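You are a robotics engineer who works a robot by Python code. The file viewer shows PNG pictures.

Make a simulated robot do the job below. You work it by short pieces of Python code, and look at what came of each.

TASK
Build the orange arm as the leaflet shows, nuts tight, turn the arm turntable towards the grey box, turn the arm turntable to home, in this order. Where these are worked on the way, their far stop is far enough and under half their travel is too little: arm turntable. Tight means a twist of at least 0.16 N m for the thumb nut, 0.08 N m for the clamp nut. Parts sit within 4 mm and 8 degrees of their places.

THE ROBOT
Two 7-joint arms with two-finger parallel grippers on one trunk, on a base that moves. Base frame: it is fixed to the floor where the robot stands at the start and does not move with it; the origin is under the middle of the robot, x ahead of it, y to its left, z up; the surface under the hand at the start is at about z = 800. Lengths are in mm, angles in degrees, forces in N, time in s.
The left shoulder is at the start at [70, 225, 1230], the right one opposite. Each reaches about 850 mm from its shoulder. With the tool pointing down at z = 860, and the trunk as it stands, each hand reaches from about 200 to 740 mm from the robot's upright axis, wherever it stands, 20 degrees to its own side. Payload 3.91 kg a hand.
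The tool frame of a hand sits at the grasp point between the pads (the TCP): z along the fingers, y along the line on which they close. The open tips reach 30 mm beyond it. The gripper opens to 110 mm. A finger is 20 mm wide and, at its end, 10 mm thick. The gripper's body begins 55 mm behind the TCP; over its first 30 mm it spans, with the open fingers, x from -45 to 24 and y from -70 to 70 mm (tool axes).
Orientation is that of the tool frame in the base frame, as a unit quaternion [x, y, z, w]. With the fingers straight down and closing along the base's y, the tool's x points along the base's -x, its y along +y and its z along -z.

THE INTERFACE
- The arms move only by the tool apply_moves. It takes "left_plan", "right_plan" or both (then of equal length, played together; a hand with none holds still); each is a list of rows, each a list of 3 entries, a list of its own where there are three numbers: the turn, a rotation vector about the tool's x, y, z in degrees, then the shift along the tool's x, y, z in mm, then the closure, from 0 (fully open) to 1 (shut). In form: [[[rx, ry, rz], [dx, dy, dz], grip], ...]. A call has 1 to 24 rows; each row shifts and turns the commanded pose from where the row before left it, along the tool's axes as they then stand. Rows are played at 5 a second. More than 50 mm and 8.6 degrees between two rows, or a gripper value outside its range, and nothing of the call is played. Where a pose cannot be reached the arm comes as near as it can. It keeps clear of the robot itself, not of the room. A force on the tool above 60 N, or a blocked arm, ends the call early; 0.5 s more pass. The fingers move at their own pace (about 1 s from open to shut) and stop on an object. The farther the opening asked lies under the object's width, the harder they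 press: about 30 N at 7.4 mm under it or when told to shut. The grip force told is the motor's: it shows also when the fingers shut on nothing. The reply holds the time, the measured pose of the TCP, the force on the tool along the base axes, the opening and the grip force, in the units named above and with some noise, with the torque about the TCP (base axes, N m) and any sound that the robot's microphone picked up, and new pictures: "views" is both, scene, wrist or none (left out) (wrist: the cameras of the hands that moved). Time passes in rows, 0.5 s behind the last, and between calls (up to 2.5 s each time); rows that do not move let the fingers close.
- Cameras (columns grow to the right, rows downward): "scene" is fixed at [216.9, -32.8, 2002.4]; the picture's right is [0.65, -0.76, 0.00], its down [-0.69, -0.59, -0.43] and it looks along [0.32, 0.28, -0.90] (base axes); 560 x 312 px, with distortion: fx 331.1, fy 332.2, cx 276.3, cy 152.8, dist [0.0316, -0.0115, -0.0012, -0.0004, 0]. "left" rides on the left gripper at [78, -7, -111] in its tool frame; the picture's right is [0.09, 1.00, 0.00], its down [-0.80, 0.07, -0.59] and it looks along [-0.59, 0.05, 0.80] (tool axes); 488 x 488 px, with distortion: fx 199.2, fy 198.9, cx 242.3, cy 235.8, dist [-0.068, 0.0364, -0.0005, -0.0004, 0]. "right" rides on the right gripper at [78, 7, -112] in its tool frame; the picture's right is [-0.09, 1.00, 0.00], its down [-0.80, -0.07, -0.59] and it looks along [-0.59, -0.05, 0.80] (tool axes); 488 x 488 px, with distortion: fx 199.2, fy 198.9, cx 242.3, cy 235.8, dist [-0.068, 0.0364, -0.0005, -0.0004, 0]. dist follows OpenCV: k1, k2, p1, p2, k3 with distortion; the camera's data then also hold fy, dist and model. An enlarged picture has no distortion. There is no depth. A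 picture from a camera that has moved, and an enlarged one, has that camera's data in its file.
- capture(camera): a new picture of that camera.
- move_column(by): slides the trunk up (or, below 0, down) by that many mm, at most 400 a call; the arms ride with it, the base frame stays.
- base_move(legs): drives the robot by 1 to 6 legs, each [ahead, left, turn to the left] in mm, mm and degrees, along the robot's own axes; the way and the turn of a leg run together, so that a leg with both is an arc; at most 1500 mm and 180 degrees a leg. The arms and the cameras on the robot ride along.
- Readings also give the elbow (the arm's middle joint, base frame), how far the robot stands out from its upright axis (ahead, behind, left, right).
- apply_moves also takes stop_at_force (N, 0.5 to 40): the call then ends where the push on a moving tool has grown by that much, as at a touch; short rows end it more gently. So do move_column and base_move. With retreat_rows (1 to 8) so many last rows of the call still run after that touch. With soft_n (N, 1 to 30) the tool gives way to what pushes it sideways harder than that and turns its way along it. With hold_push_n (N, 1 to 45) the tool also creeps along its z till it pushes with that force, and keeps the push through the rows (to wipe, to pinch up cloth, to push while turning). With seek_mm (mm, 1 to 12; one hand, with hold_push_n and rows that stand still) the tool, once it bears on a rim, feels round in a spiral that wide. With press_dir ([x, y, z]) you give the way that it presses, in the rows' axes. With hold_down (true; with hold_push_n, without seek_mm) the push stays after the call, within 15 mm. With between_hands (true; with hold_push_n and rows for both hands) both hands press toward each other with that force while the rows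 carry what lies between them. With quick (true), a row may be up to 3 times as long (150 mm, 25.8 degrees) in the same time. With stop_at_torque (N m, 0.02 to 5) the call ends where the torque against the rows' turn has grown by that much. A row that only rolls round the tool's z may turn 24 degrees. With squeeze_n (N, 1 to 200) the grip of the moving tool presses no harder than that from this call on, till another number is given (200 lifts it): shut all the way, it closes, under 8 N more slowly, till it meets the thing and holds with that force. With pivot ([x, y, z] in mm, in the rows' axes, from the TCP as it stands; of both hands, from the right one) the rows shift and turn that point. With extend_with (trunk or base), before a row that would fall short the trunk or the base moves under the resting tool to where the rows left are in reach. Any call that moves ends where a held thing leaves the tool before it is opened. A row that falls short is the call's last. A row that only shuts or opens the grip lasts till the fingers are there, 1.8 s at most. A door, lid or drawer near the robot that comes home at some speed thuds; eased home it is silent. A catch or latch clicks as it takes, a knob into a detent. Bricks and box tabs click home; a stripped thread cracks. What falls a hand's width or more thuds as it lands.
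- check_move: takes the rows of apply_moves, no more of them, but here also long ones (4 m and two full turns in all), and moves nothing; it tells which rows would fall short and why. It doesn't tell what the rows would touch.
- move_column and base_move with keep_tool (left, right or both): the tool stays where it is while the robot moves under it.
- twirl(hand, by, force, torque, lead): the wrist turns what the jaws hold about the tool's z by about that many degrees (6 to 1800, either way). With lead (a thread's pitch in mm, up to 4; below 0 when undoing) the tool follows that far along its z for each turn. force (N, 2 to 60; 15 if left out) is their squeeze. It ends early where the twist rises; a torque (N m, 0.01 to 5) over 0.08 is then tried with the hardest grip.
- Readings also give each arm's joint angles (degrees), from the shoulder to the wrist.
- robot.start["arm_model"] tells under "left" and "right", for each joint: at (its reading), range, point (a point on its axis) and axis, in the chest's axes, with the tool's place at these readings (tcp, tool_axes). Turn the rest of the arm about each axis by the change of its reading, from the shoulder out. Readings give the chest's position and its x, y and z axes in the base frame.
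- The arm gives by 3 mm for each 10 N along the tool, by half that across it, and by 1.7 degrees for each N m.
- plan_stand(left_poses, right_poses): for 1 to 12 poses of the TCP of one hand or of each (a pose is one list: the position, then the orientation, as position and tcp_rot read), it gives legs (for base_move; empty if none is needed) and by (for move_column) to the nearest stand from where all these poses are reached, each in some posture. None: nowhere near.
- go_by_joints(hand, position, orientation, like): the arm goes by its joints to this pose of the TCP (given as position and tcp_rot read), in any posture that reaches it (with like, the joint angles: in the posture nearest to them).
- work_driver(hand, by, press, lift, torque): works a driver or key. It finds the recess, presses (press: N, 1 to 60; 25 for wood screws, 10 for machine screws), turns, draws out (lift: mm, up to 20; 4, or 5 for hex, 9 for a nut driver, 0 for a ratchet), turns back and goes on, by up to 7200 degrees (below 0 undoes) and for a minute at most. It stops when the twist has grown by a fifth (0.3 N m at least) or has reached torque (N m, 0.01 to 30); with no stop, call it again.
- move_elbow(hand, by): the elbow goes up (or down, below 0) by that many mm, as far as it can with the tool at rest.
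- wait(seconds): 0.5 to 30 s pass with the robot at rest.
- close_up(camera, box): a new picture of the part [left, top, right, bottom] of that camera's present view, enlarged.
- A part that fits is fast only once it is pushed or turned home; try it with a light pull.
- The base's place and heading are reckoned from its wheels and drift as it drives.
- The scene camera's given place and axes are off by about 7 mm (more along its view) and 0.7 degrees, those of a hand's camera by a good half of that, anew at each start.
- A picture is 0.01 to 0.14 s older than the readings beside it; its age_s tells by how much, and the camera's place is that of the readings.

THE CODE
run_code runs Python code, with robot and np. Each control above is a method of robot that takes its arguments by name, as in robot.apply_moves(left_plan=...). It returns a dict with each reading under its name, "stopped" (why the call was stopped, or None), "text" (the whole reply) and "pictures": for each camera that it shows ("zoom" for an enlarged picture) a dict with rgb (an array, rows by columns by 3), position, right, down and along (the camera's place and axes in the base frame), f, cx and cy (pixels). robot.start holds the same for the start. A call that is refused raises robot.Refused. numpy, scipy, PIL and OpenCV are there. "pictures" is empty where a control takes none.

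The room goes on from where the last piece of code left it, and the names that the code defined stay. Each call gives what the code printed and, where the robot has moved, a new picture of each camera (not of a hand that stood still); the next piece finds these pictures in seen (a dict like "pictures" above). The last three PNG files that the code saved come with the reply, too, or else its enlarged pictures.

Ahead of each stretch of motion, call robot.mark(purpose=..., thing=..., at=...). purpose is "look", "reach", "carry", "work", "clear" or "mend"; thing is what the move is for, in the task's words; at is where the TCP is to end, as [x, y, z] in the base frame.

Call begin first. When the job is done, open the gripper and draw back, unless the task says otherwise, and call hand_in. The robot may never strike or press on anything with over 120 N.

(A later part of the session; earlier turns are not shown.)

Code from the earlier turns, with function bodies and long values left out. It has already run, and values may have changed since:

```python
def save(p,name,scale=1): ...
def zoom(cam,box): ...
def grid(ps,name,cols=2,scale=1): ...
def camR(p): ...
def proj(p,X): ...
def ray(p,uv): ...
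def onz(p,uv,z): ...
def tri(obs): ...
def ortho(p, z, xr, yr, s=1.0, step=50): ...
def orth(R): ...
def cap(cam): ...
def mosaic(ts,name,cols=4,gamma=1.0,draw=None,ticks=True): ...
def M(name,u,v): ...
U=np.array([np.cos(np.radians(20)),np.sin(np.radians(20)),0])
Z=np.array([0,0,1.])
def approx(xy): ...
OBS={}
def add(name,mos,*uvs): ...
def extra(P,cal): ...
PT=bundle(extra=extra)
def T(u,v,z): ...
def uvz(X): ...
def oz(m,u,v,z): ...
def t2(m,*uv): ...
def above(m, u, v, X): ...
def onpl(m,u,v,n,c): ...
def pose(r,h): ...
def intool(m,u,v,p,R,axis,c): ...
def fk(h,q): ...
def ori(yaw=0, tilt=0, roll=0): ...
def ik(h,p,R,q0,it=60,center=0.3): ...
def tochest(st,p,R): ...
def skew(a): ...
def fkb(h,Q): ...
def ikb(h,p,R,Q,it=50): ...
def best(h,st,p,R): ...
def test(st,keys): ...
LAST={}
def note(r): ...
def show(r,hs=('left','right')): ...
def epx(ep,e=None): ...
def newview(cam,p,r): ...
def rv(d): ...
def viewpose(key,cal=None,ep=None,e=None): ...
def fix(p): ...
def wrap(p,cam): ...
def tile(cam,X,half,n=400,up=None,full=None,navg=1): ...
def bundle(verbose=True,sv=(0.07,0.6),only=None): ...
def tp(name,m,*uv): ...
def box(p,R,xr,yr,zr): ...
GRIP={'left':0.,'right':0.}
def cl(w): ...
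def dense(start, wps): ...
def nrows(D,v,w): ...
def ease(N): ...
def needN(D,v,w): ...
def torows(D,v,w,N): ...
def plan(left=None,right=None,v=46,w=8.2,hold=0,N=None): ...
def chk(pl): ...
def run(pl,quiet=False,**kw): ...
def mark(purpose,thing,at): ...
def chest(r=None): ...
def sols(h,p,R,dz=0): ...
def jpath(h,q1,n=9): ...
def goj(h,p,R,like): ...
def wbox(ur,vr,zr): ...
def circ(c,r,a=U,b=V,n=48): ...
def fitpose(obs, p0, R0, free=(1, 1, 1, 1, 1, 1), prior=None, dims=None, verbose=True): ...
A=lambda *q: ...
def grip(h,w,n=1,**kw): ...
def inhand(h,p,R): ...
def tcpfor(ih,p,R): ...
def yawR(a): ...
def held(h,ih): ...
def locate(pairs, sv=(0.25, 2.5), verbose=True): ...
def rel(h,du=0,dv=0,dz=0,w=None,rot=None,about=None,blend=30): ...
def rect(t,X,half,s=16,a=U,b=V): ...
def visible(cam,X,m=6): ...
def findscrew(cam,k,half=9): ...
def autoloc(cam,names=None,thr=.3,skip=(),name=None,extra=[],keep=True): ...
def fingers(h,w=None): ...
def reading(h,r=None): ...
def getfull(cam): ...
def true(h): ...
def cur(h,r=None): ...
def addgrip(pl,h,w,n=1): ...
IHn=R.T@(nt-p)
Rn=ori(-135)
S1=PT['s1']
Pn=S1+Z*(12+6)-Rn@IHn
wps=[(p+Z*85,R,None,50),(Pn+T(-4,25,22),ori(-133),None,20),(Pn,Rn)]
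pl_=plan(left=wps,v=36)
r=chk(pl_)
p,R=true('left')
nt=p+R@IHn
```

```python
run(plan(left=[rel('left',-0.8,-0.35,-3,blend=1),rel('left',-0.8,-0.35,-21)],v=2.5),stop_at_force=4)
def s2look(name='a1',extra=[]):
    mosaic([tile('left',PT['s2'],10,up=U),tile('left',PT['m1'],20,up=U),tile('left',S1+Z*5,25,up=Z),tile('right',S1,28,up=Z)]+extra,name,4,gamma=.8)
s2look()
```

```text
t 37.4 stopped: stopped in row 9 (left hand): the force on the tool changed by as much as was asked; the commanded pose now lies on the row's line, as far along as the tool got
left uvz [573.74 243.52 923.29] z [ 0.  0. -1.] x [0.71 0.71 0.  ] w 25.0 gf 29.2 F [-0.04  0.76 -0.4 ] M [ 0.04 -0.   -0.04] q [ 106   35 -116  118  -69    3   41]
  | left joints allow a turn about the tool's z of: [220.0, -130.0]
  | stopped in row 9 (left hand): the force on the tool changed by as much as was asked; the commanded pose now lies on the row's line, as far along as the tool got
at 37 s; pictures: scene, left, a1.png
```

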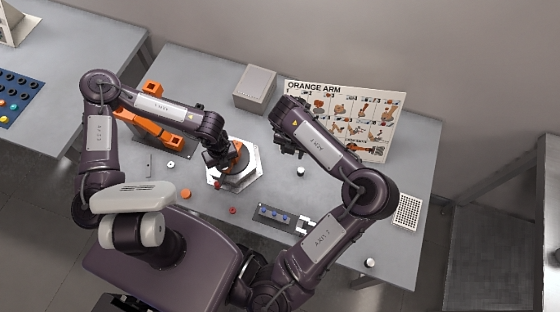

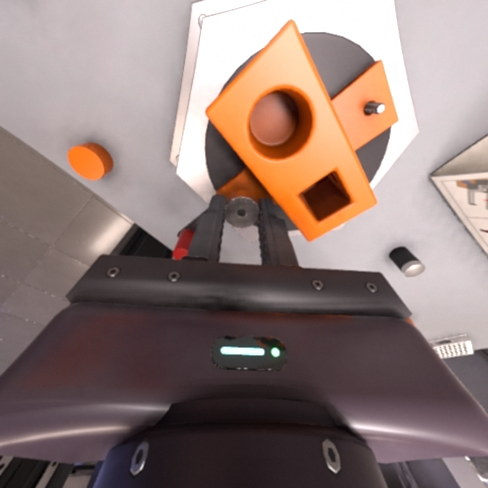

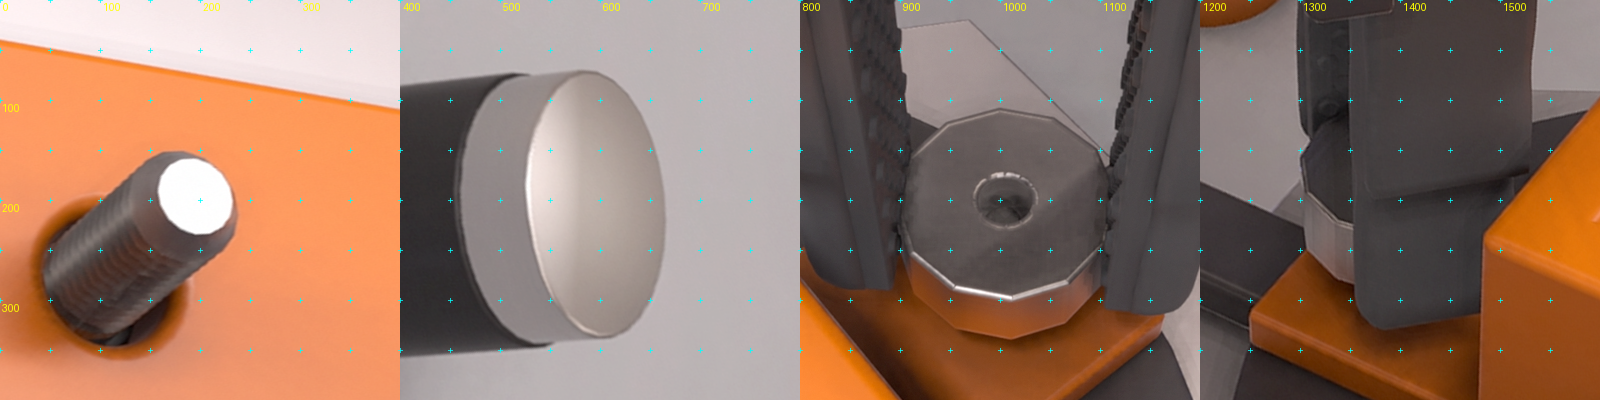

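```python
locate([(PT['s2'],A(195,196)),(PT['m1'],A(596,203))],sv=(.12,1.5)); p,R=true('left'); print(uvz(p),'stud in tool',R.T@(S1-p))
mark('work','thumb nut',p-Z*9)
r=note(robot.twirl(hand='left',by=85,force=15,lead=1.0)); show(r,['left']); print({k:v for k,v in r.items() if k not in robot.start})
s2look()
```

```text
view shift uvz [-0.21 -0.24 -0.06] rot [-0.04 -0.02  0.09] res [0.06 0.06]
[573.65 243.12 923.26] stud in tool [-0.36  0.08 26.05]
t 43.3 stopped: None
left uvz [573.52 243.49 923.29] z [ 0.  0. -1.] x [ 0.77 -0.64  0.  ] w 39.4 gf 0.1 F [-0.14  0.41 -0.07] M [ 0.03 -0.    0.04] q [ 100   37 -108  118  -76    0  -45]
  | fingers rolled: 85.0
  | strokes: 2
{'left_mean force': [-0.27, 0.34, -0.07], 'right_mean force': [-0.16, -0.04, -0.01], 'fingers rolled': 85.0, 'strokes': 2}
at 43 s; pictures: scene, left, a1.png
```

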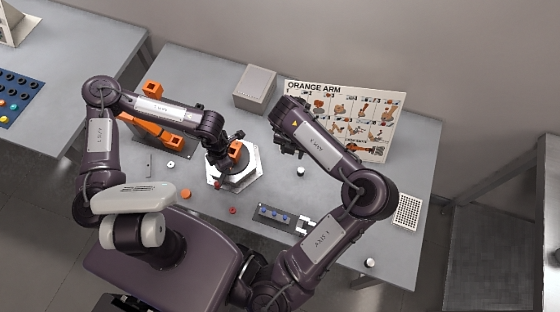

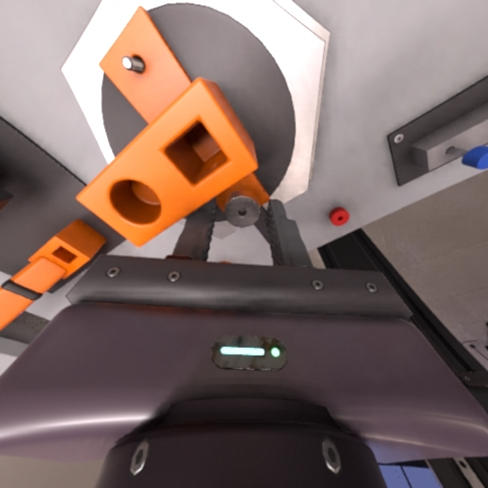

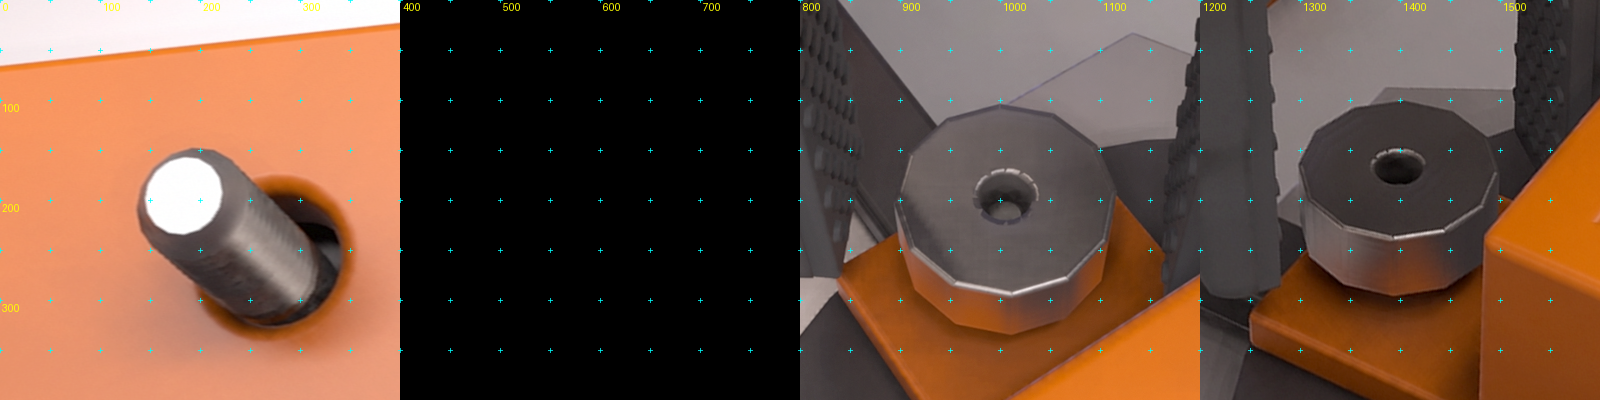

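```python
autoloc('left',['rs1'],thr=.45); autoloc('right',['h1','h2','h3','h4'],thr=.45)
print('nut top',uvz(above('a1',1398,167,S1)))
GRIP['left']=cl(39.4)
def yawof(h):
    x=uvz(true(h)[1][:,0]); return (np.degrees(np.arctan2(x[1],x[0]))-180)
print(yawof('left'))
def stroke_rows(back,fwd,lead,wo,wc,shift=(0,0,0)):
    rows=[]
    nb=int(np.ceil(abs(back)/23.9)); nf=int(np.ceil(fwd/23.9))
    rows+=[[[0,0,-back/nb],[0,0,0],cl(wo)]]*nb if nb else []
    rows+=[[[0,0,0],[0,0,0],cl(wc)]]
    rows+=[[[0,0,fwd/nf],[0,0,lead*fwd/360/nf],cl(wc)]]*nf
    rows+=[[[0,0,0],[0,0,0],cl(wo)]]
    return rows
rows=stroke_rows(87,94,1,31.5,23)+stroke_rows(94,94,1,31.5,23)
r=run({'left_plan':rows},stop_at_torque=0.12)
mosaic([tile('left',S1+Z*5,18,up=Z),tile('right',S1+Z*5,18,up=Z)],'a1',2,gamma=.8)
```

```text
rs1 score 0.57 [-0.16  0.5 ] 
  h1 score 0.70 [-0.52  0.86] 
  h2 score 0.74 [-0.49  0.76] 
  h3 score 0.87 [-0.38  0.74] 
  h4 score 0.84 [-0.4   0.93] 
view shift uvz [ 0.35 -0.38 -0.04] rot [-0.05 -0.02  0.02] res [0.03 0.02 0.04 0.03]
nut top [573.5  242.85 902.54]
-219.80252327907402
t 49.9 stopped: None
left uvz [574.68 244.35 922.39] z [-0. -0. -1.] x [ 0.68 -0.73  0.  ] w 31.8 gf 0.0 F [0.84 0.55 0.4 ] M [0.02 0.   0.  ] q [ 112   32 -124  119  -62    6  -49]
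  | left joints allow a turn about the tool's z of: [130.0, -220.0]
at 50 s; pictures: scene, left, a1.png
```

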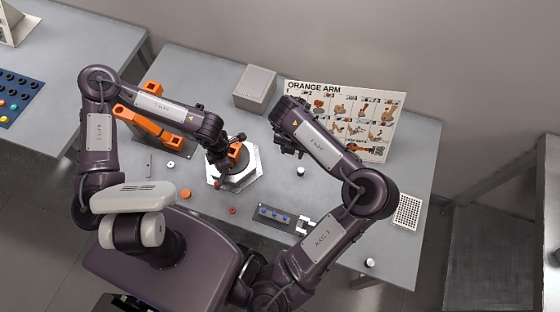

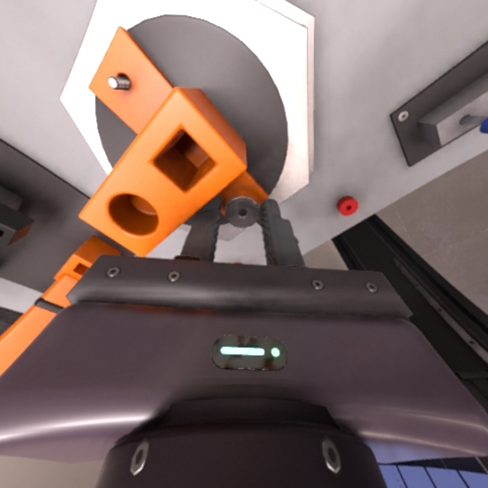

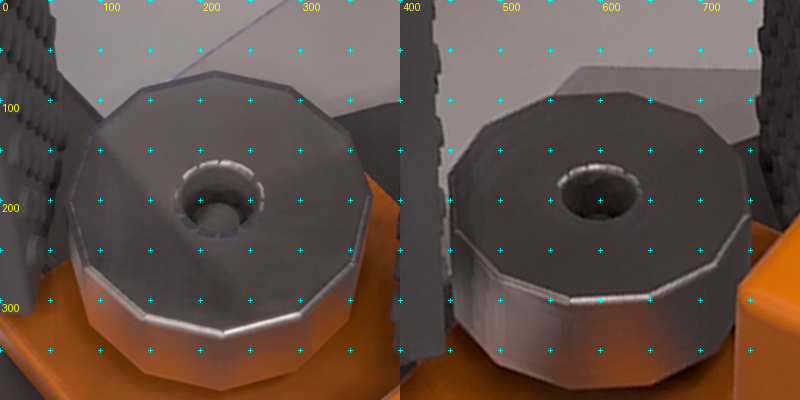

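```python
autoloc('right',['h1','h2','h3','h4'],thr=.45)
nt=above('a1',600,192,S1); print('nut top',uvz(nt))
p,R=true('left'); print('nut in tool',R.T@(oz('a1',219,198,nt[2])-p))
```

```text
h1 score 0.70 [-0.5   0.91] 
  h2 score 0.74 [-0.5   0.81] 
  h3 score 0.87 [-0.38  0.81] 
  h4 score 0.84 [-0.39  1.  ] 
view shift uvz [ 0.43 -0.41 -0.06] rot [-0.05 -0.01  0.02] res [0.03 0.03 0.03 0.03]
nut top [573.5  242.85 902.11]
nut in tool [-0.14  0.16 20.27]
at 50 s; pictures: 437_zoom.png, 438_zoom.png, 439_zoom.png
```

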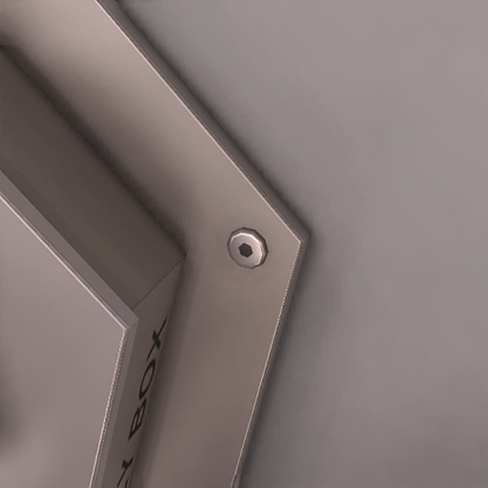

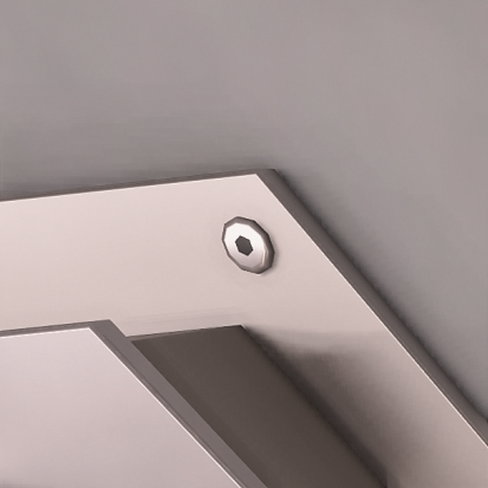

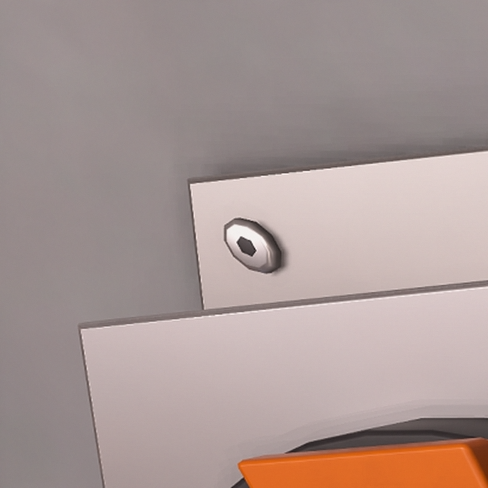

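```python
def rundown(h,n,lead=0.95,ang=95,wo=31.5,wc=23,tq=0.12):
    for i in range(n):
        r=run({h+'_plan':stroke_rows(ang,ang,lead,wo,wc)*2},quiet=True,stop_at_torque=tq)
        print(i,'t',r['time_s'],uvz(reading(h)[0]),'yaw %.0f'%yawof(h),'w',r[h+'_width'],'F',r[h+'_contact_force'],'M',r[h+'_moment'],np.round(r[h+'_joint angles']).astype(int),r['stopped'] or '')
        if r['stopped']: show(r,[h]); break
    return r
rundown('left',6)
autoloc('right',['h1','h2','h3','h4'],thr=.45)
def nutlook(h,X,other):
    p,R=true(h); mosaic([tile(h,p+R@[0,0,20.4],18,up=Z),tile(other,X,18,up=Z)],'a1',2,gamma=.8)
nutlook('left',S1+Z*2,'right')
```

```text
0 t 56.8 [574.28 243.53 919.99] yaw -227 w 31.8 F [0.2, 1.0, -0.5] M [0.03, -0.01, -0.01] [ 111   32 -123  119  -63    6  -49] 
1 t 63.3 [574.21 243.34 919.59] yaw -227 w 31.8 F [-0.2, -0.4, 0.0] M [0.01, -0.02, 0.0] [ 111   32 -123  119  -63    5  -49] 
2 t 70.2 [573.72 242.88 919.89] yaw -227 w 31.8 F [-0.4, 0.9, -0.7] M [0.03, 0.0, -0.01] [ 111   32 -123  118  -63    5  -49] 
3 t 77.2 [574.42 243.05 918.49] yaw -227 w 31.8 F [0.3, -0.6, 0.0] M [0.0, 0.03, -0.01] [ 111   32 -123  119  -63    5  -49] 
4 t 83.2 [573.52 242.32 917.89] yaw -227 w 31.8 F [0.0, -0.2, -0.6] M [-0.01, -0.01, 0.02] [ 111   32 -123  119  -63    5  -49] 
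5 t 88.9 [574.43 243.37 917.59] yaw -227 w 31.8 F [-1.0, 0.0, 0.3] M [0.02, -0.01, 0.01] [ 110   32 -123  119  -63    5  -49] 
  h1 score 0.70 [-0.51  0.93] 
  h2 score 0.74 [-0.5   0.82] 
  h3 score 0.86 [-0.38  0.81] 
  h4 score 0.84 [-0.4   1.01] 
view shift uvz [ 0.4  -0.41 -0.04] rot [-0.05 -0.01  0.02] res [0.03 0.03 0.04 0.03]
at 89 s; pictures: scene, left, a1.png
```

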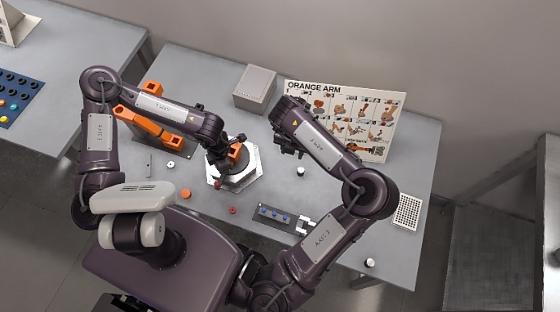

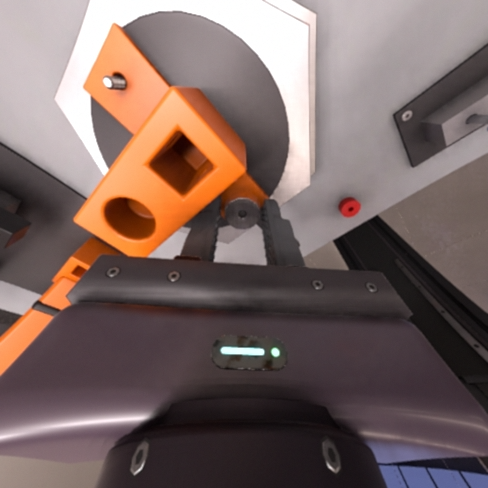

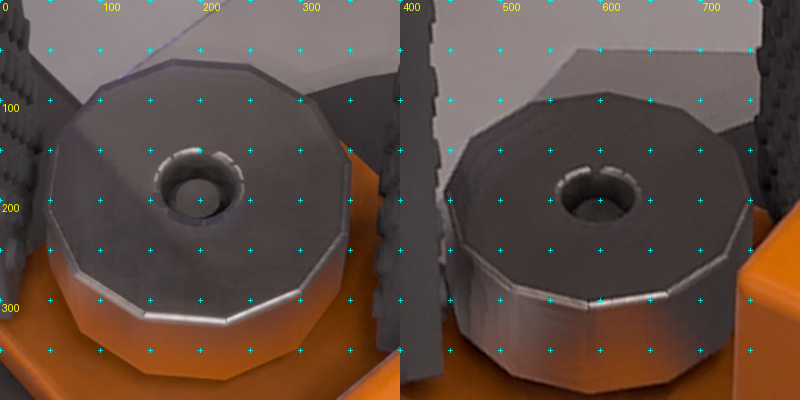

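```python
nt=above('a1',599,195,S1); print('nut top',uvz(nt))
rundown('left',8,lead=0.6)
autoloc('right',['h1','h2','h3','h4'],thr=.45)
nutlook('left',S1-Z*2,'right')
```

```text
nut top [573.5  242.85 899.78]
0 t 95.1 [573.92 243.13 917.89] yaw -227 w 31.8 F [1.5, 0.3, -0.1] M [0.02, 0.02, 0.01] [ 110   32 -122  119  -64    4  -49] 
1 t 101.3 [574.24 243.12 917.09] yaw -227 w 31.8 F [0.3, -0.8, 0.4] M [0.01, 0.0, 0.01] [ 110   33 -122  119  -63    4  -49] 
2 t 107.5 [573.71 243.42 916.89] yaw -227 w 31.7 F [-0.1, -0.5, 0.4] M [-0.02, -0.01, -0.02] [ 110   32 -123  119  -63    4  -49] 
3 t 113.4 [573.96 243.54 917.39] yaw -227 w 31.1 F [0.3, 0.0, -0.2] M [0.01, 0.0, 0.0] [ 110   32 -122  119  -64    4  -49] 
4 t 119.2 [574.19 242.4  914.89] yaw -227 w 32.1 F [0.4, 0.3, 0.2] M [-0.04, -0.01, 0.02] [ 110   32 -122  118  -64    5  -49] 
5 t 125.6 [574.73 242.73 914.89] yaw -227 w 31.3 F [0.1, -0.5, 0.0] M [-0.01, 0.03, -0.01] [ 109   33 -122  118  -64    4  -50] 
6 t 131.6 [574.93 244.46 916.09] yaw -227 w 30.9 F [-0.2, 0.3, 0.1] M [-0.02, 0.02, 0.01] [ 110   33 -122  119  -64    4  -50] 
7 t 137.8 [574.11 243.06 917.59] yaw -227 w 31.6 F [1.3, -0.4, -0.5] M [-0.01, 0.0, -0.02] [ 110   33 -122  118  -64    4  -49] 
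  h1 score 0.69 [-0.4   0.76] 
  h2 score 0.74 [-0.46  0.66] 
  h3 score 0.84 [-0.35  0.65] 
  h4 score 0.83 [-0.38  0.8 ] 
view shift uvz [ 0.45 -0.34  0.05] rot [-0.05  0.    0.02] res [0.04 0.05 0.04 0.04]
at 138 s; pictures: scene, a1.png
```

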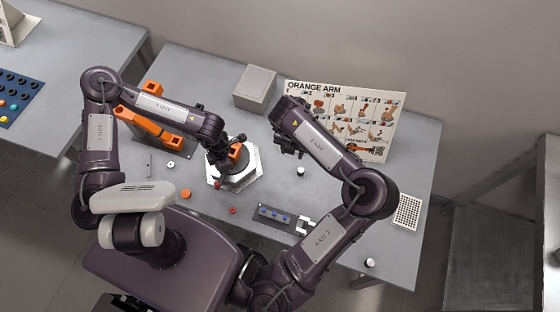

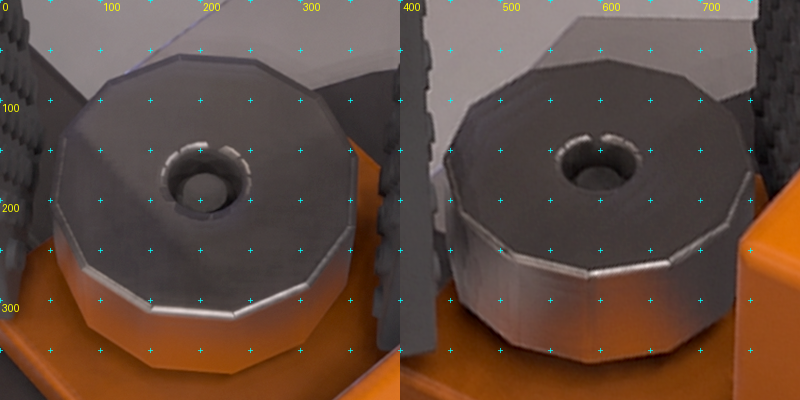

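```python
print('nut top',uvz(above('a1',599,163,S1)))
autoloc('left',['rs1'],thr=.45)
mosaic([tile('right',T(575,243,886),40,n=800,up=Z,navg=2),tile('right',T(680,243,886),40,n=800,up=Z,navg=2),tile('left',T(575,243,886),40,n=800,up=Z),tile('left',T(680,243,886),40,n=800,up=Z)],'a1',2,gamma=.7)
```

```text
nut top [573.5  242.85 899.8 ]
  rs1 score 0.58 [0.32 0.54]
at 138 s; pictures: a1.png
```

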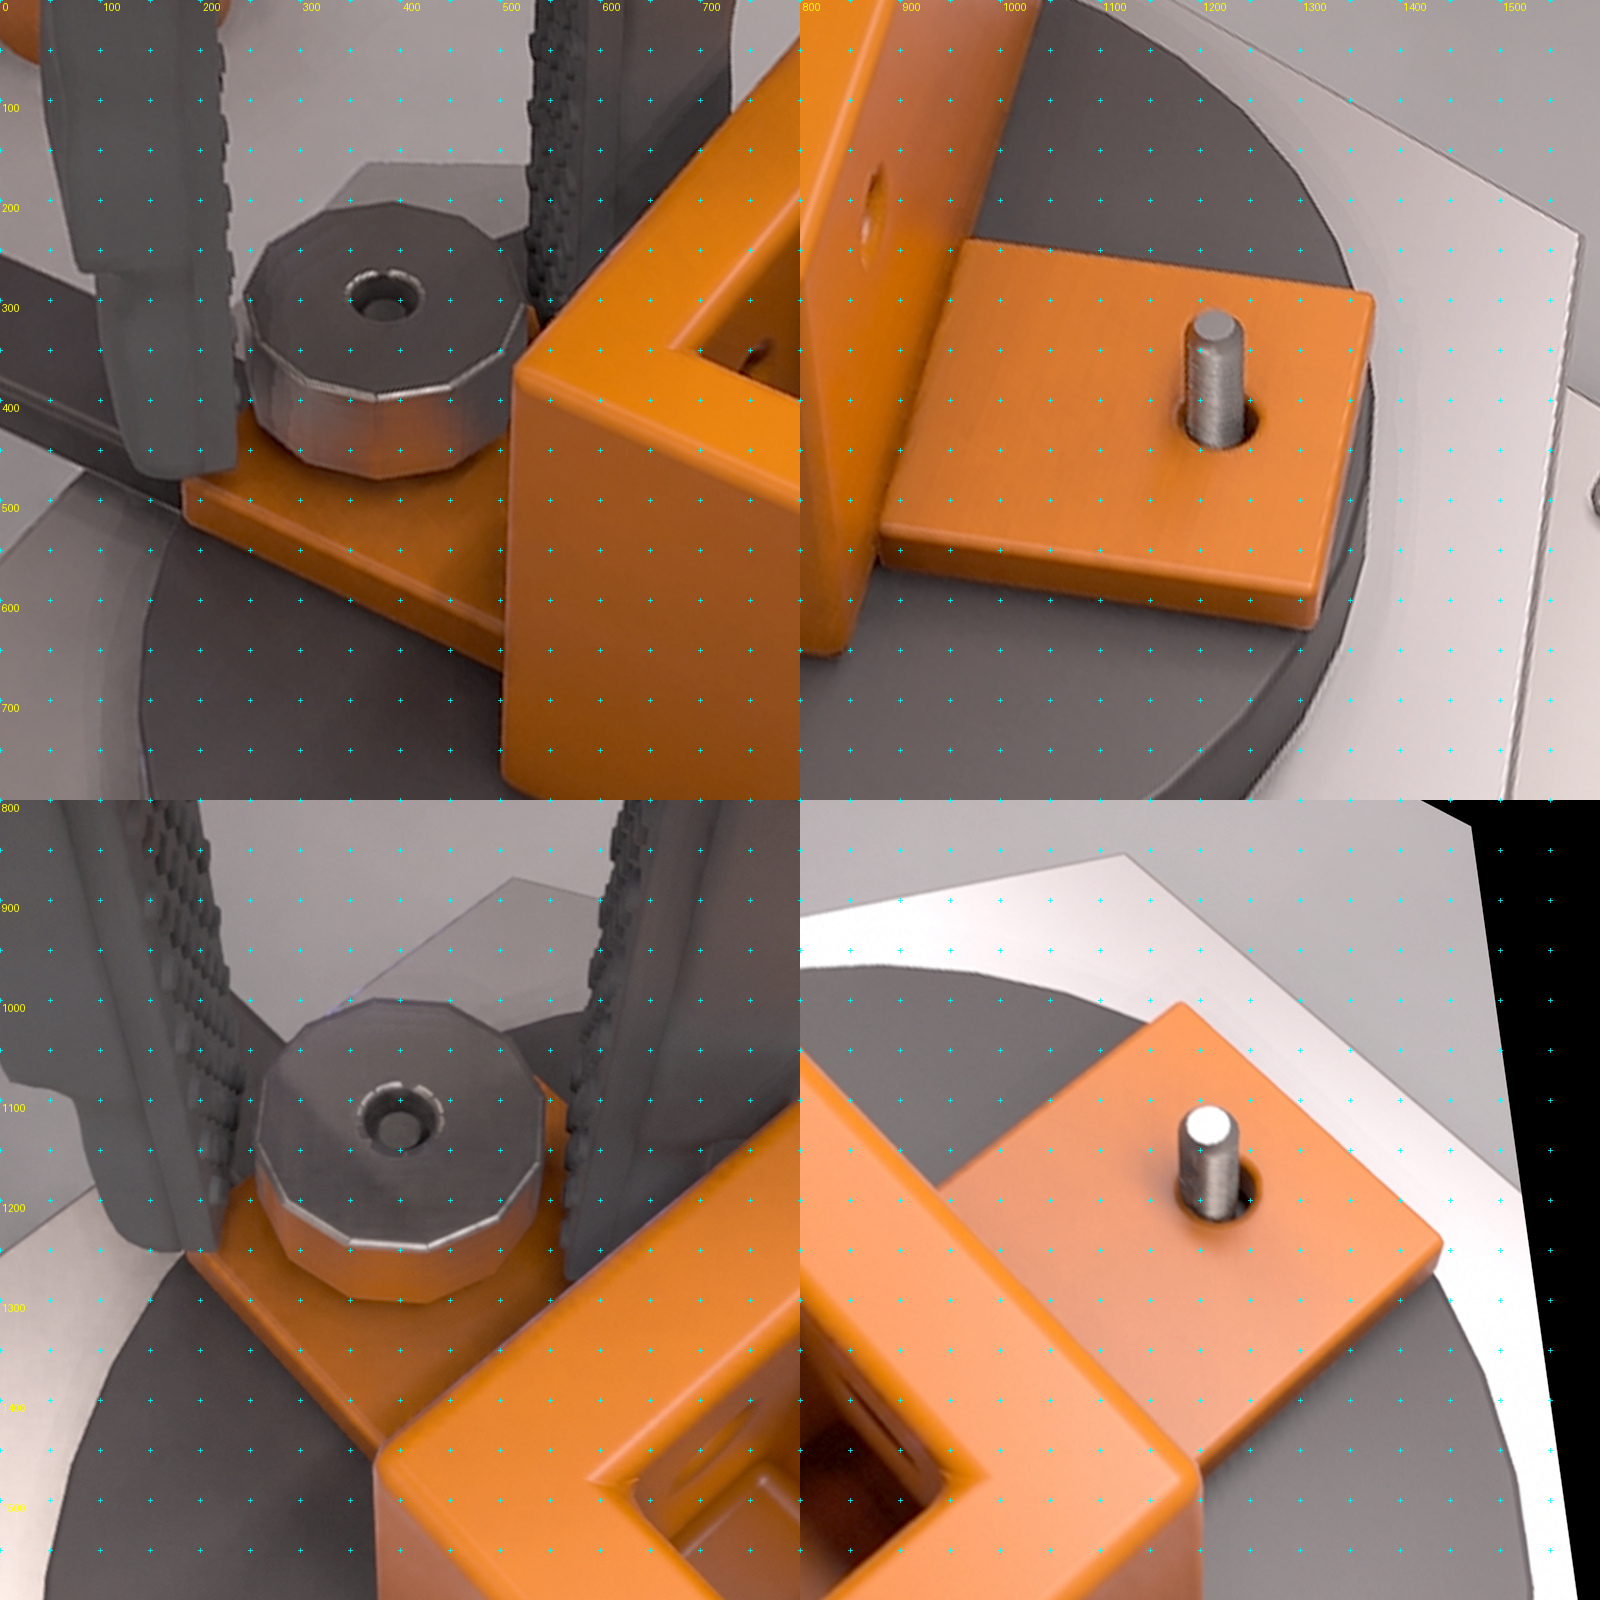

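```python
locate([(PT['s2'],A(1209,1125)),(S1+Z*2.6,A(401,1115))]+[(PT['rs1'],o) for o in OBS['rs1'][-1:]],sv=(.12,1.5))
print('far hole',uvz(above('a1',1219,423,PT['s2'])),uvz(above('a1',1219,1187,PT['s2'])))
f1=tp('flange corner -v','a1',(1317,590),(1443,1240)); f2=tp('flange corner +v','a1',(1374,294),(1181,1001)); print('flange bottom',uvz(above('a1',1314,630,f1)))
tp('block corner','a1',(518,372),(380,1462))
v1=oz('a1',377,398,899.8); print('nut bottom',uvz(v1),uvz(above('a1',378,480,v1)))
print('near flange corner',uvz(oz('a1',183,480,f1[2])))
```

```text
view shift uvz [-0.7  -0.92 -0.57] rot [ 0.02 -0.01  0.02] res [0.11 0.16 0.06]
far hole [681.4  243.08 882.52] [681.4  243.08 884.06]
flange corner -v       [694.7  222.92 883.55] [0.26, 0.26]
flange corner +v       [695.   261.52 883.89] [0.23, 0.23]
flange bottom [694.7  222.92 877.37]
block corner           [605.74 212.09 932.77] [0.01, 0.01]
nut bottom [580.14 230.57 899.8 ] [580.14 230.57 888.39]
near flange corner [561.35 224.33 883.55]
at 138 s; pictures: none, as the robot has not moved
```

```python
p,R=true('left'); d=R.T@(S1-p); print('stud in tool',d)
rows=[[[0,0,-95/4],[0,0,0],cl(31.5)]]*4+[[[0,0,0],[0,0,0],1.0]]+[[[0,0,9],[0,0,0.02],1.0]]*10
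r=run({'left_plan':rows},stop_at_torque=0.16)
nutlook('left',S1+Z*2,'right')
```

```text
stud in tool [-0.43 -0.5  19.81]
t 142.2 stopped: None
left uvz [574.24 243.12 917.29] z [ 0. -0. -1.] x [ 0.76 -0.66  0.  ] w 25.3 gf 30.4 F [ 0.42 -2.07 -0.8 ] M [-0.05  0.01  0.52] q [ 109   33 -121  118  -65    4  -44]
  | left joints allow a turn about the tool's z of: [130.0, -220.0]
at 142 s; pictures: scene, left, a1.png
```

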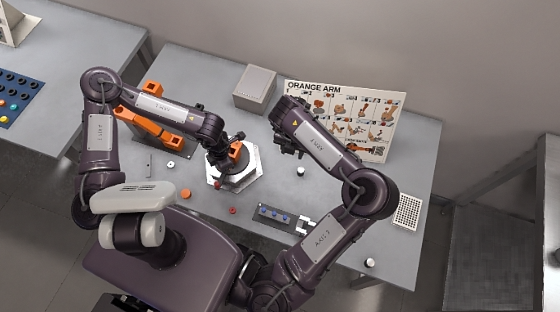

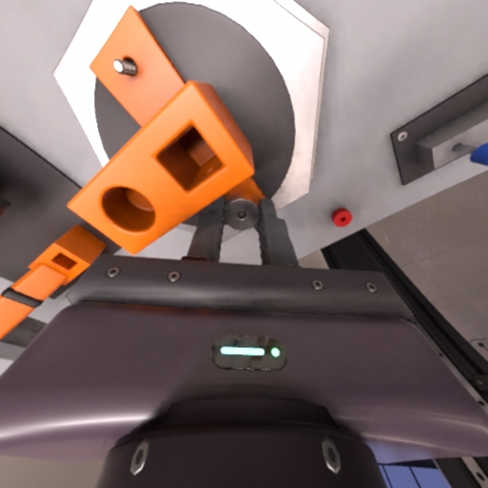

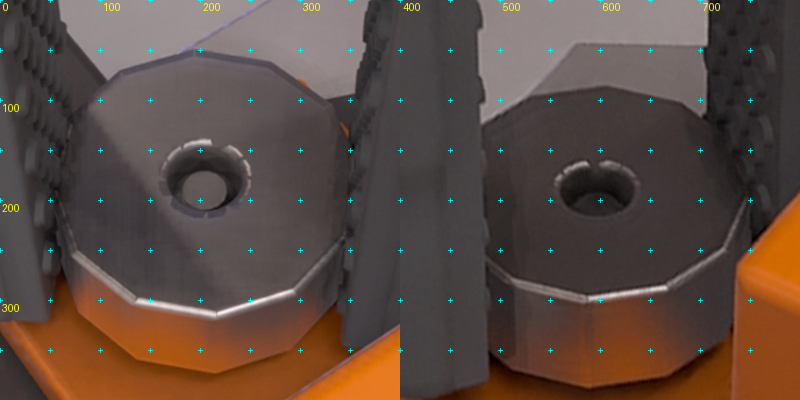

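```python
LOG=[]
def note(r):
    LAST['r']=r; LOG.append(r['text'])
    for l in r['text'].split('\n'):
        if not l.startswith(('time_s','left_','right_','trunk travel','robot x','stands out','chest ','left joints allow','right joints allow')): print('  ||',l)
    return r
def show(r,hs=('left','right')):
    for h in hs:
        p,R=reading(h,r)
        print('t',r['time_s'],h,'uvz',uvz(p),'z',uvz(R[:,2]).round(3),'x',uvz(R[:,0]).round(3),'w',r[h+'_width'],'gf',r[h+'_gripper_force'],'F',uvz(r.get(h+'_mean force',r[h+'_contact_force'])),'M',uvz(r[h+'_moment']),'q',np.round(r[h+'_joint angles']).astype(int))
def zavg(box,n=6):
    return np.mean([np.asarray(zoom('scene',box)['rgb'],float) for _ in range(n)],0)
grid([zavg([333,104,357,117.4]),zavg([354,108,378,121.4]),zavg([376,111,400,124.4]),zavg([346,141,370,154.4])],'l1.png',2,1.5)
```

```text
at 142 s; pictures: l1.png
```

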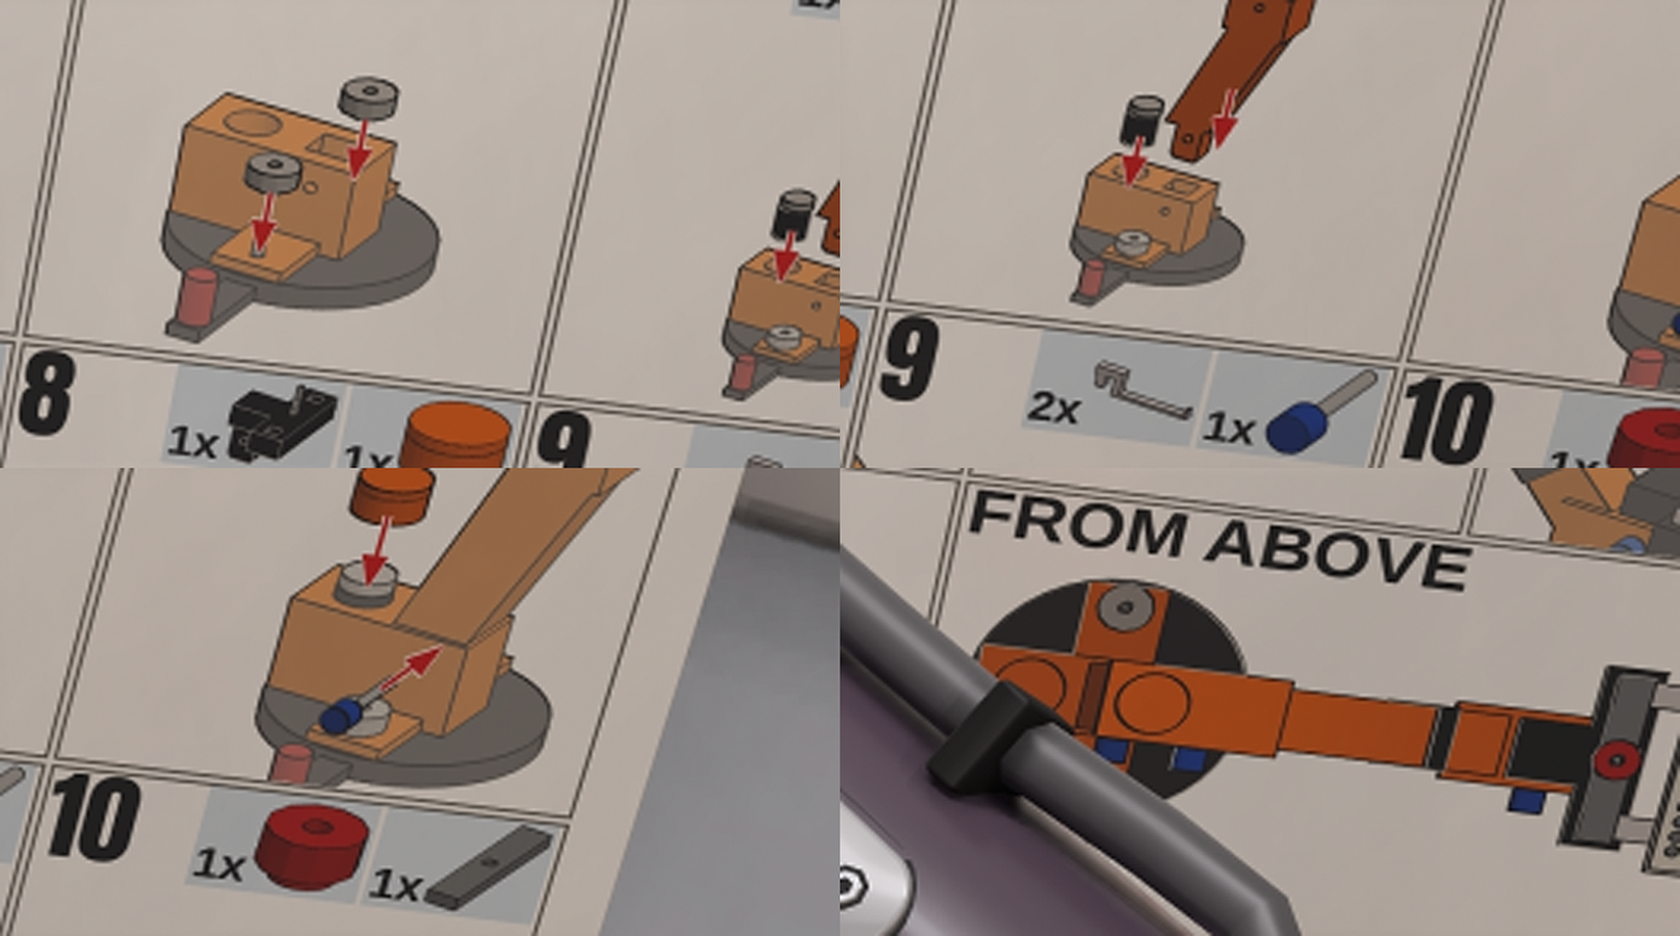

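```python
p,R=true('left'); mark('clear','thumb nut',p+Z*55)
grip('left',34,quiet=True)
N2=PT['n2']; G=N2+Z*20.7; R2=ori(-149.4)
wps=[(p+Z*70,R,34,25),(T(548,400,965),ori(-170),42,60),(G+Z*70,R2,42,30),(G+Z*22,R2,42)]
pl_=plan(left=wps); r=chk(pl_)
if 'would fall short' not in r['text']:
    mark('reach','thumb nut',G); run(pl_)
autoloc('left',thr=.45); autoloc('right',['h1','h2','h3','h4'],thr=.45); print(uvz(true('left')[0]))
mosaic([tile('left',N2,25,n=533,up=Z),tile('right',S1,25,n=533,up=Z),tile('left',S1,25,n=533,up=Z)],'a1',3,gamma=.7,draw=[circ(N2,13.7)])
```

```text
13 rows: every row is in reach
t 146.5 left uvz [539.5  470.57 859.96] z [-0.  0. -1.] x [ 0.86  0.51 -0.  ] w 41.0 gf 0.1 F [-0.25 -0.97  0.1 ] M [-0.02 -0.02 -0.03] q [ 103   80 -126  121  -68  -10  -16]
  h5 score 0.63 [-0.29  0.2 ] 
  rs2 score 0.77 [-0.26  0.31] 
view shift uvz [ 0.21 -0.36 -0.1 ] rot [0.   0.   0.03] res [0.02 0.02]
  h1 score 0.69 [-0.36  0.56] 
  h2 score 0.75 [-0.43  0.56] 
  h3 score 0.87 [-0.43  0.52] 
  h4 score 0.84 [-0.46  0.56] 
view shift uvz [ 0.41 -0.41  0.23] rot [-0.03 -0.01  0.  ] res [0.02 0.02 0.03 0.02]
[539.74 470.19 859.85]
at 147 s; pictures: scene, left, a1.png
```

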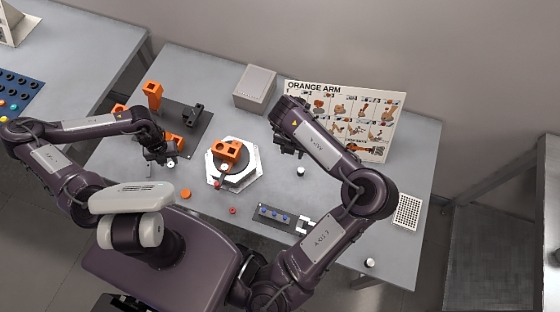

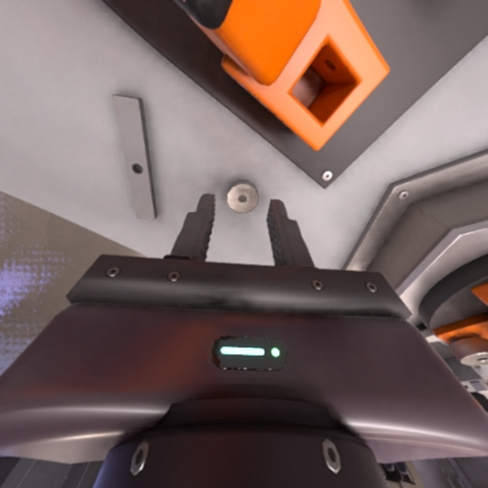

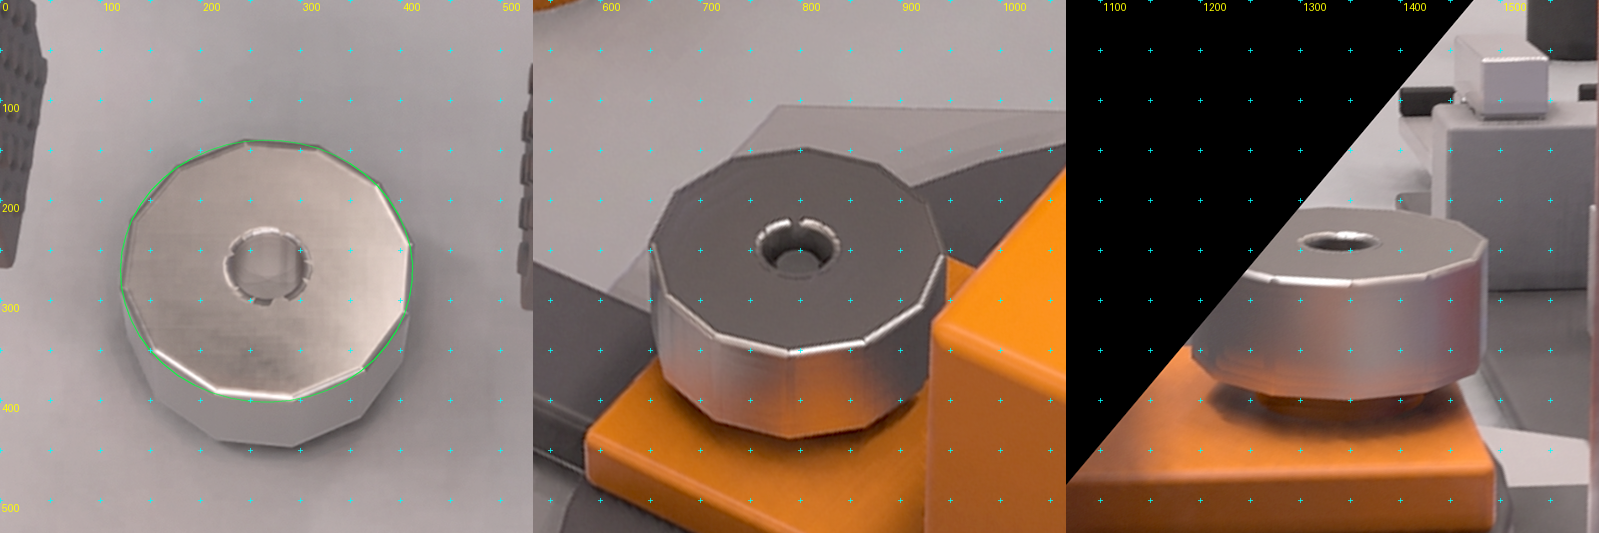

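```python
G=N2+Z*20.0
run(addgrip(plan(left=[(G,R2,38)],v=12),'left',0))
autoloc('left',['h5','rs2'],thr=.45); print(uvz(true('left')[0]))
t_in=tile('left',N2,20,n=533,up=Z); p,R=true('left'); pN2,RN2=p,R
ok=24<LAST['r']['left_width']<28
S2=PT['s2']; Rn=ori(-133); Pn=S2+Z*(16+4+20)
wps=[(p+Z*130,R,None,70),(T(650,320,992),ori(-138),None,50),(Pn+Z*40,Rn,None,25),(Pn,Rn)]
pl_=plan(left=wps); r=chk(pl_)
if ok and 'would fall short' not in r['text']:
    mark('carry','thumb nut',Pn-Z*14); run(pl_)
autoloc('left',thr=.45); autoloc('right',['h1','h2','h3','h4'],thr=.45); print(uvz(true('left')[0]))
p,R=true('left')
mosaic([t_in,tile('left',p+R@[0,0,20],20,n=533,up=Z),tile('right',S2+Z*8,28,n=533,up=Z)],'a1',3,gamma=.7)
```

```text
t 147.8 left uvz [541.41 470.84 836.36] z [-0.  0. -1.] x [0.86 0.51 0.  ] w 25.9 gf 29.6 F [-1.32 -0.69  1.4 ] M [-0.04  0.05  0.  ] q [  97   79 -125  119  -65  -12  -18]
  h5 score 0.63 [1.09 0.31] 
  rs2 score 0.77 [1.06 0.27] 
view shift uvz [-0.96 -0.21  0.05] rot [-0.01  0.02 -0.03] res [0.01 0.  ]
[540.38 470.65 836.44]
11 rows: every row is in reach
t 150.5 left uvz [682.22 243.85 937.97] z [ 0.01  0.   -1.  ] x [0.68 0.73 0.01] w 25.9 gf 30.1 F [-0.19  0.07 -1.  ] M [0.03 0.02 0.01] q [ 107   28 -119   95  -68   13   28]
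  h2 score 0.25 [5.42 0.35] no
  h3 score 0.87 [0.25 0.69] 
  h4 score 0.83 [0.52 0.62] 
  h5 score 0.74 [1.08 0.96] 
  h6 score 0.00 [ 3.83 -2.5 ] no
  rs2 score 0.54 [1.36 0.63] 
view shift uvz [-0.26 -0.98  0.35] rot [0.08 0.08 0.18] res [0.04 0.08 0.15 0.06]
  h1 score 0.68 [-0.33  0.52] 
  h2 score 0.77 [-0.46  0.5 ] 
  h3 score 0.86 [-0.5   0.36] 
  h4 score 0.84 [-0.49  0.37] 
view shift uvz [ 0.48 -0.36  0.45] rot [-0.03 -0.02  0.02] res [0.03 0.02 0.03 0.03]
[681.99 242.89 938.3 ]
at 150 s; pictures: scene, left, a1.png
```

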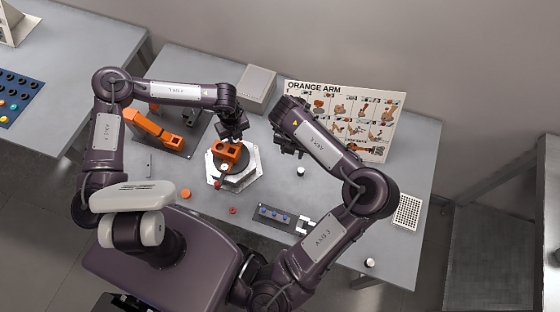

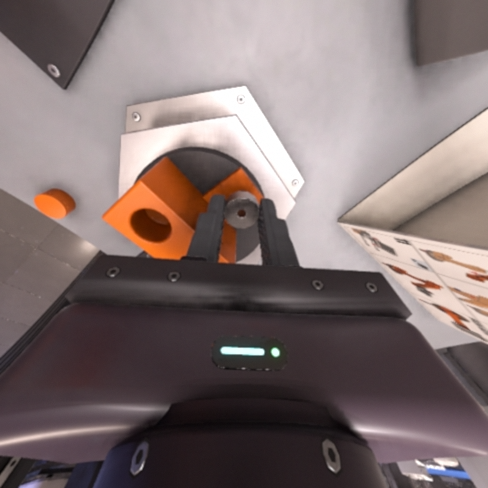

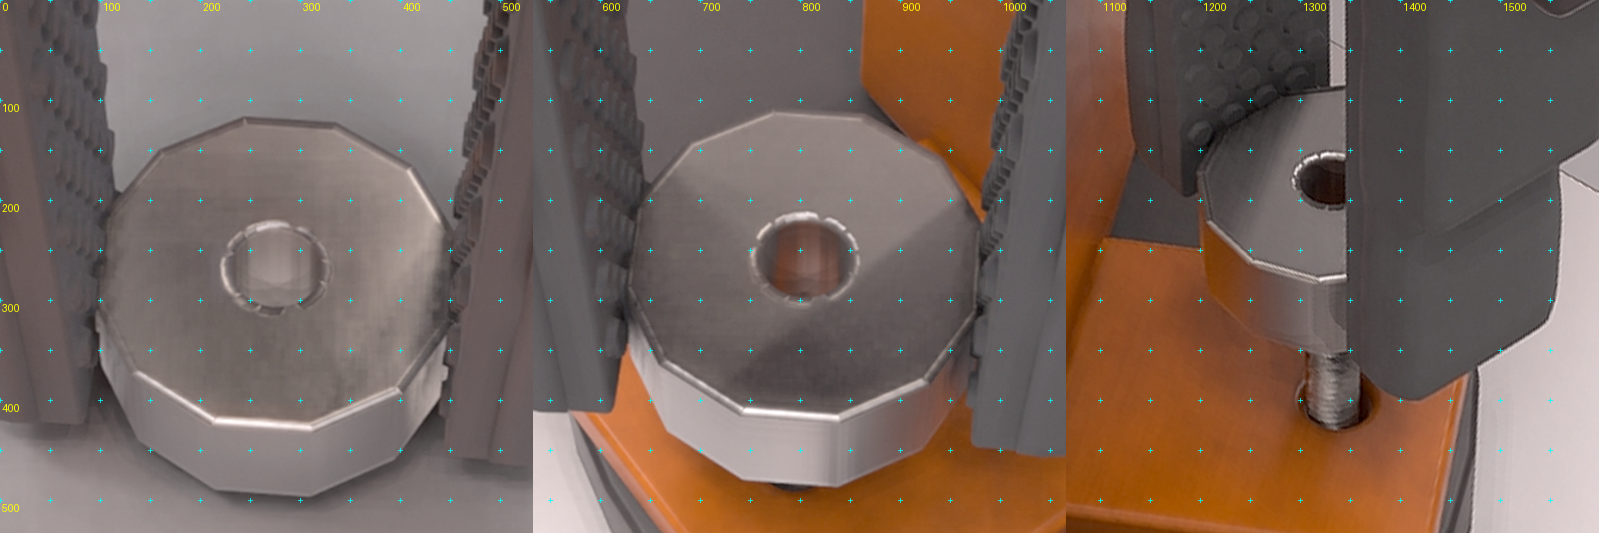

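```python
IHn=RN2.T@(oz('a1',275,268,816.2)-pN2); p,R=true('left'); nt=p+R@IHn; print(IHn,uvz(nt),uvz(S2)); X=tp('nut','a1',(804,258),(1331,181))
d=uvz(S2-(nt+X)/2); print(d)
run(plan(left=[rel('left',d[0],d[1],-3,blend=1),rel('left',d[0],d[1],-21)],v=2.5),stop_at_force=4)
autoloc('left',['h3','h4','h5'],thr=.45); p,R=true('left'); print(uvz(p),'stud in tool',R.T@(S2-p))
nutlook('left',S2+Z*4,'right')
```

```text
[-0.76 -0.28 20.24] [681.36 242.58 918.05] [681.4  243.08 897.23]
nut                    [681.39 242.72 918.53] [0.04, 0.04]
[  0.02   0.43 -21.07]
  || stopped in row 10 (left hand): the force on the tool changed by as much as was asked; the commanded pose now lies on the row's line, as far along as the tool got
t 153.0 left uvz [682.18 243.44 922.27] z [ 0.  0. -1.] x [0.68 0.73 0.  ] w 25.2 gf 29.6 F [-0.5   0.39 -0.3 ] M [ 0.04  0.05 -0.1 ] q [ 105   28 -119   94  -67   11   28]
  h3 score 0.89 [0.06 0.2 ] 
  h4 score 0.82 [-0.01  0.07] 
  h5 score 0.72 [0.36 0.06] 
view shift uvz [ 0.05 -0.22  0.35] rot [0.04 0.03 0.03] res [0.05 0.09 0.06]
[682.2  243.27 922.61] stud in tool [-0.75 -0.42 25.39]
at 153 s; pictures: scene, left, a1.png
```

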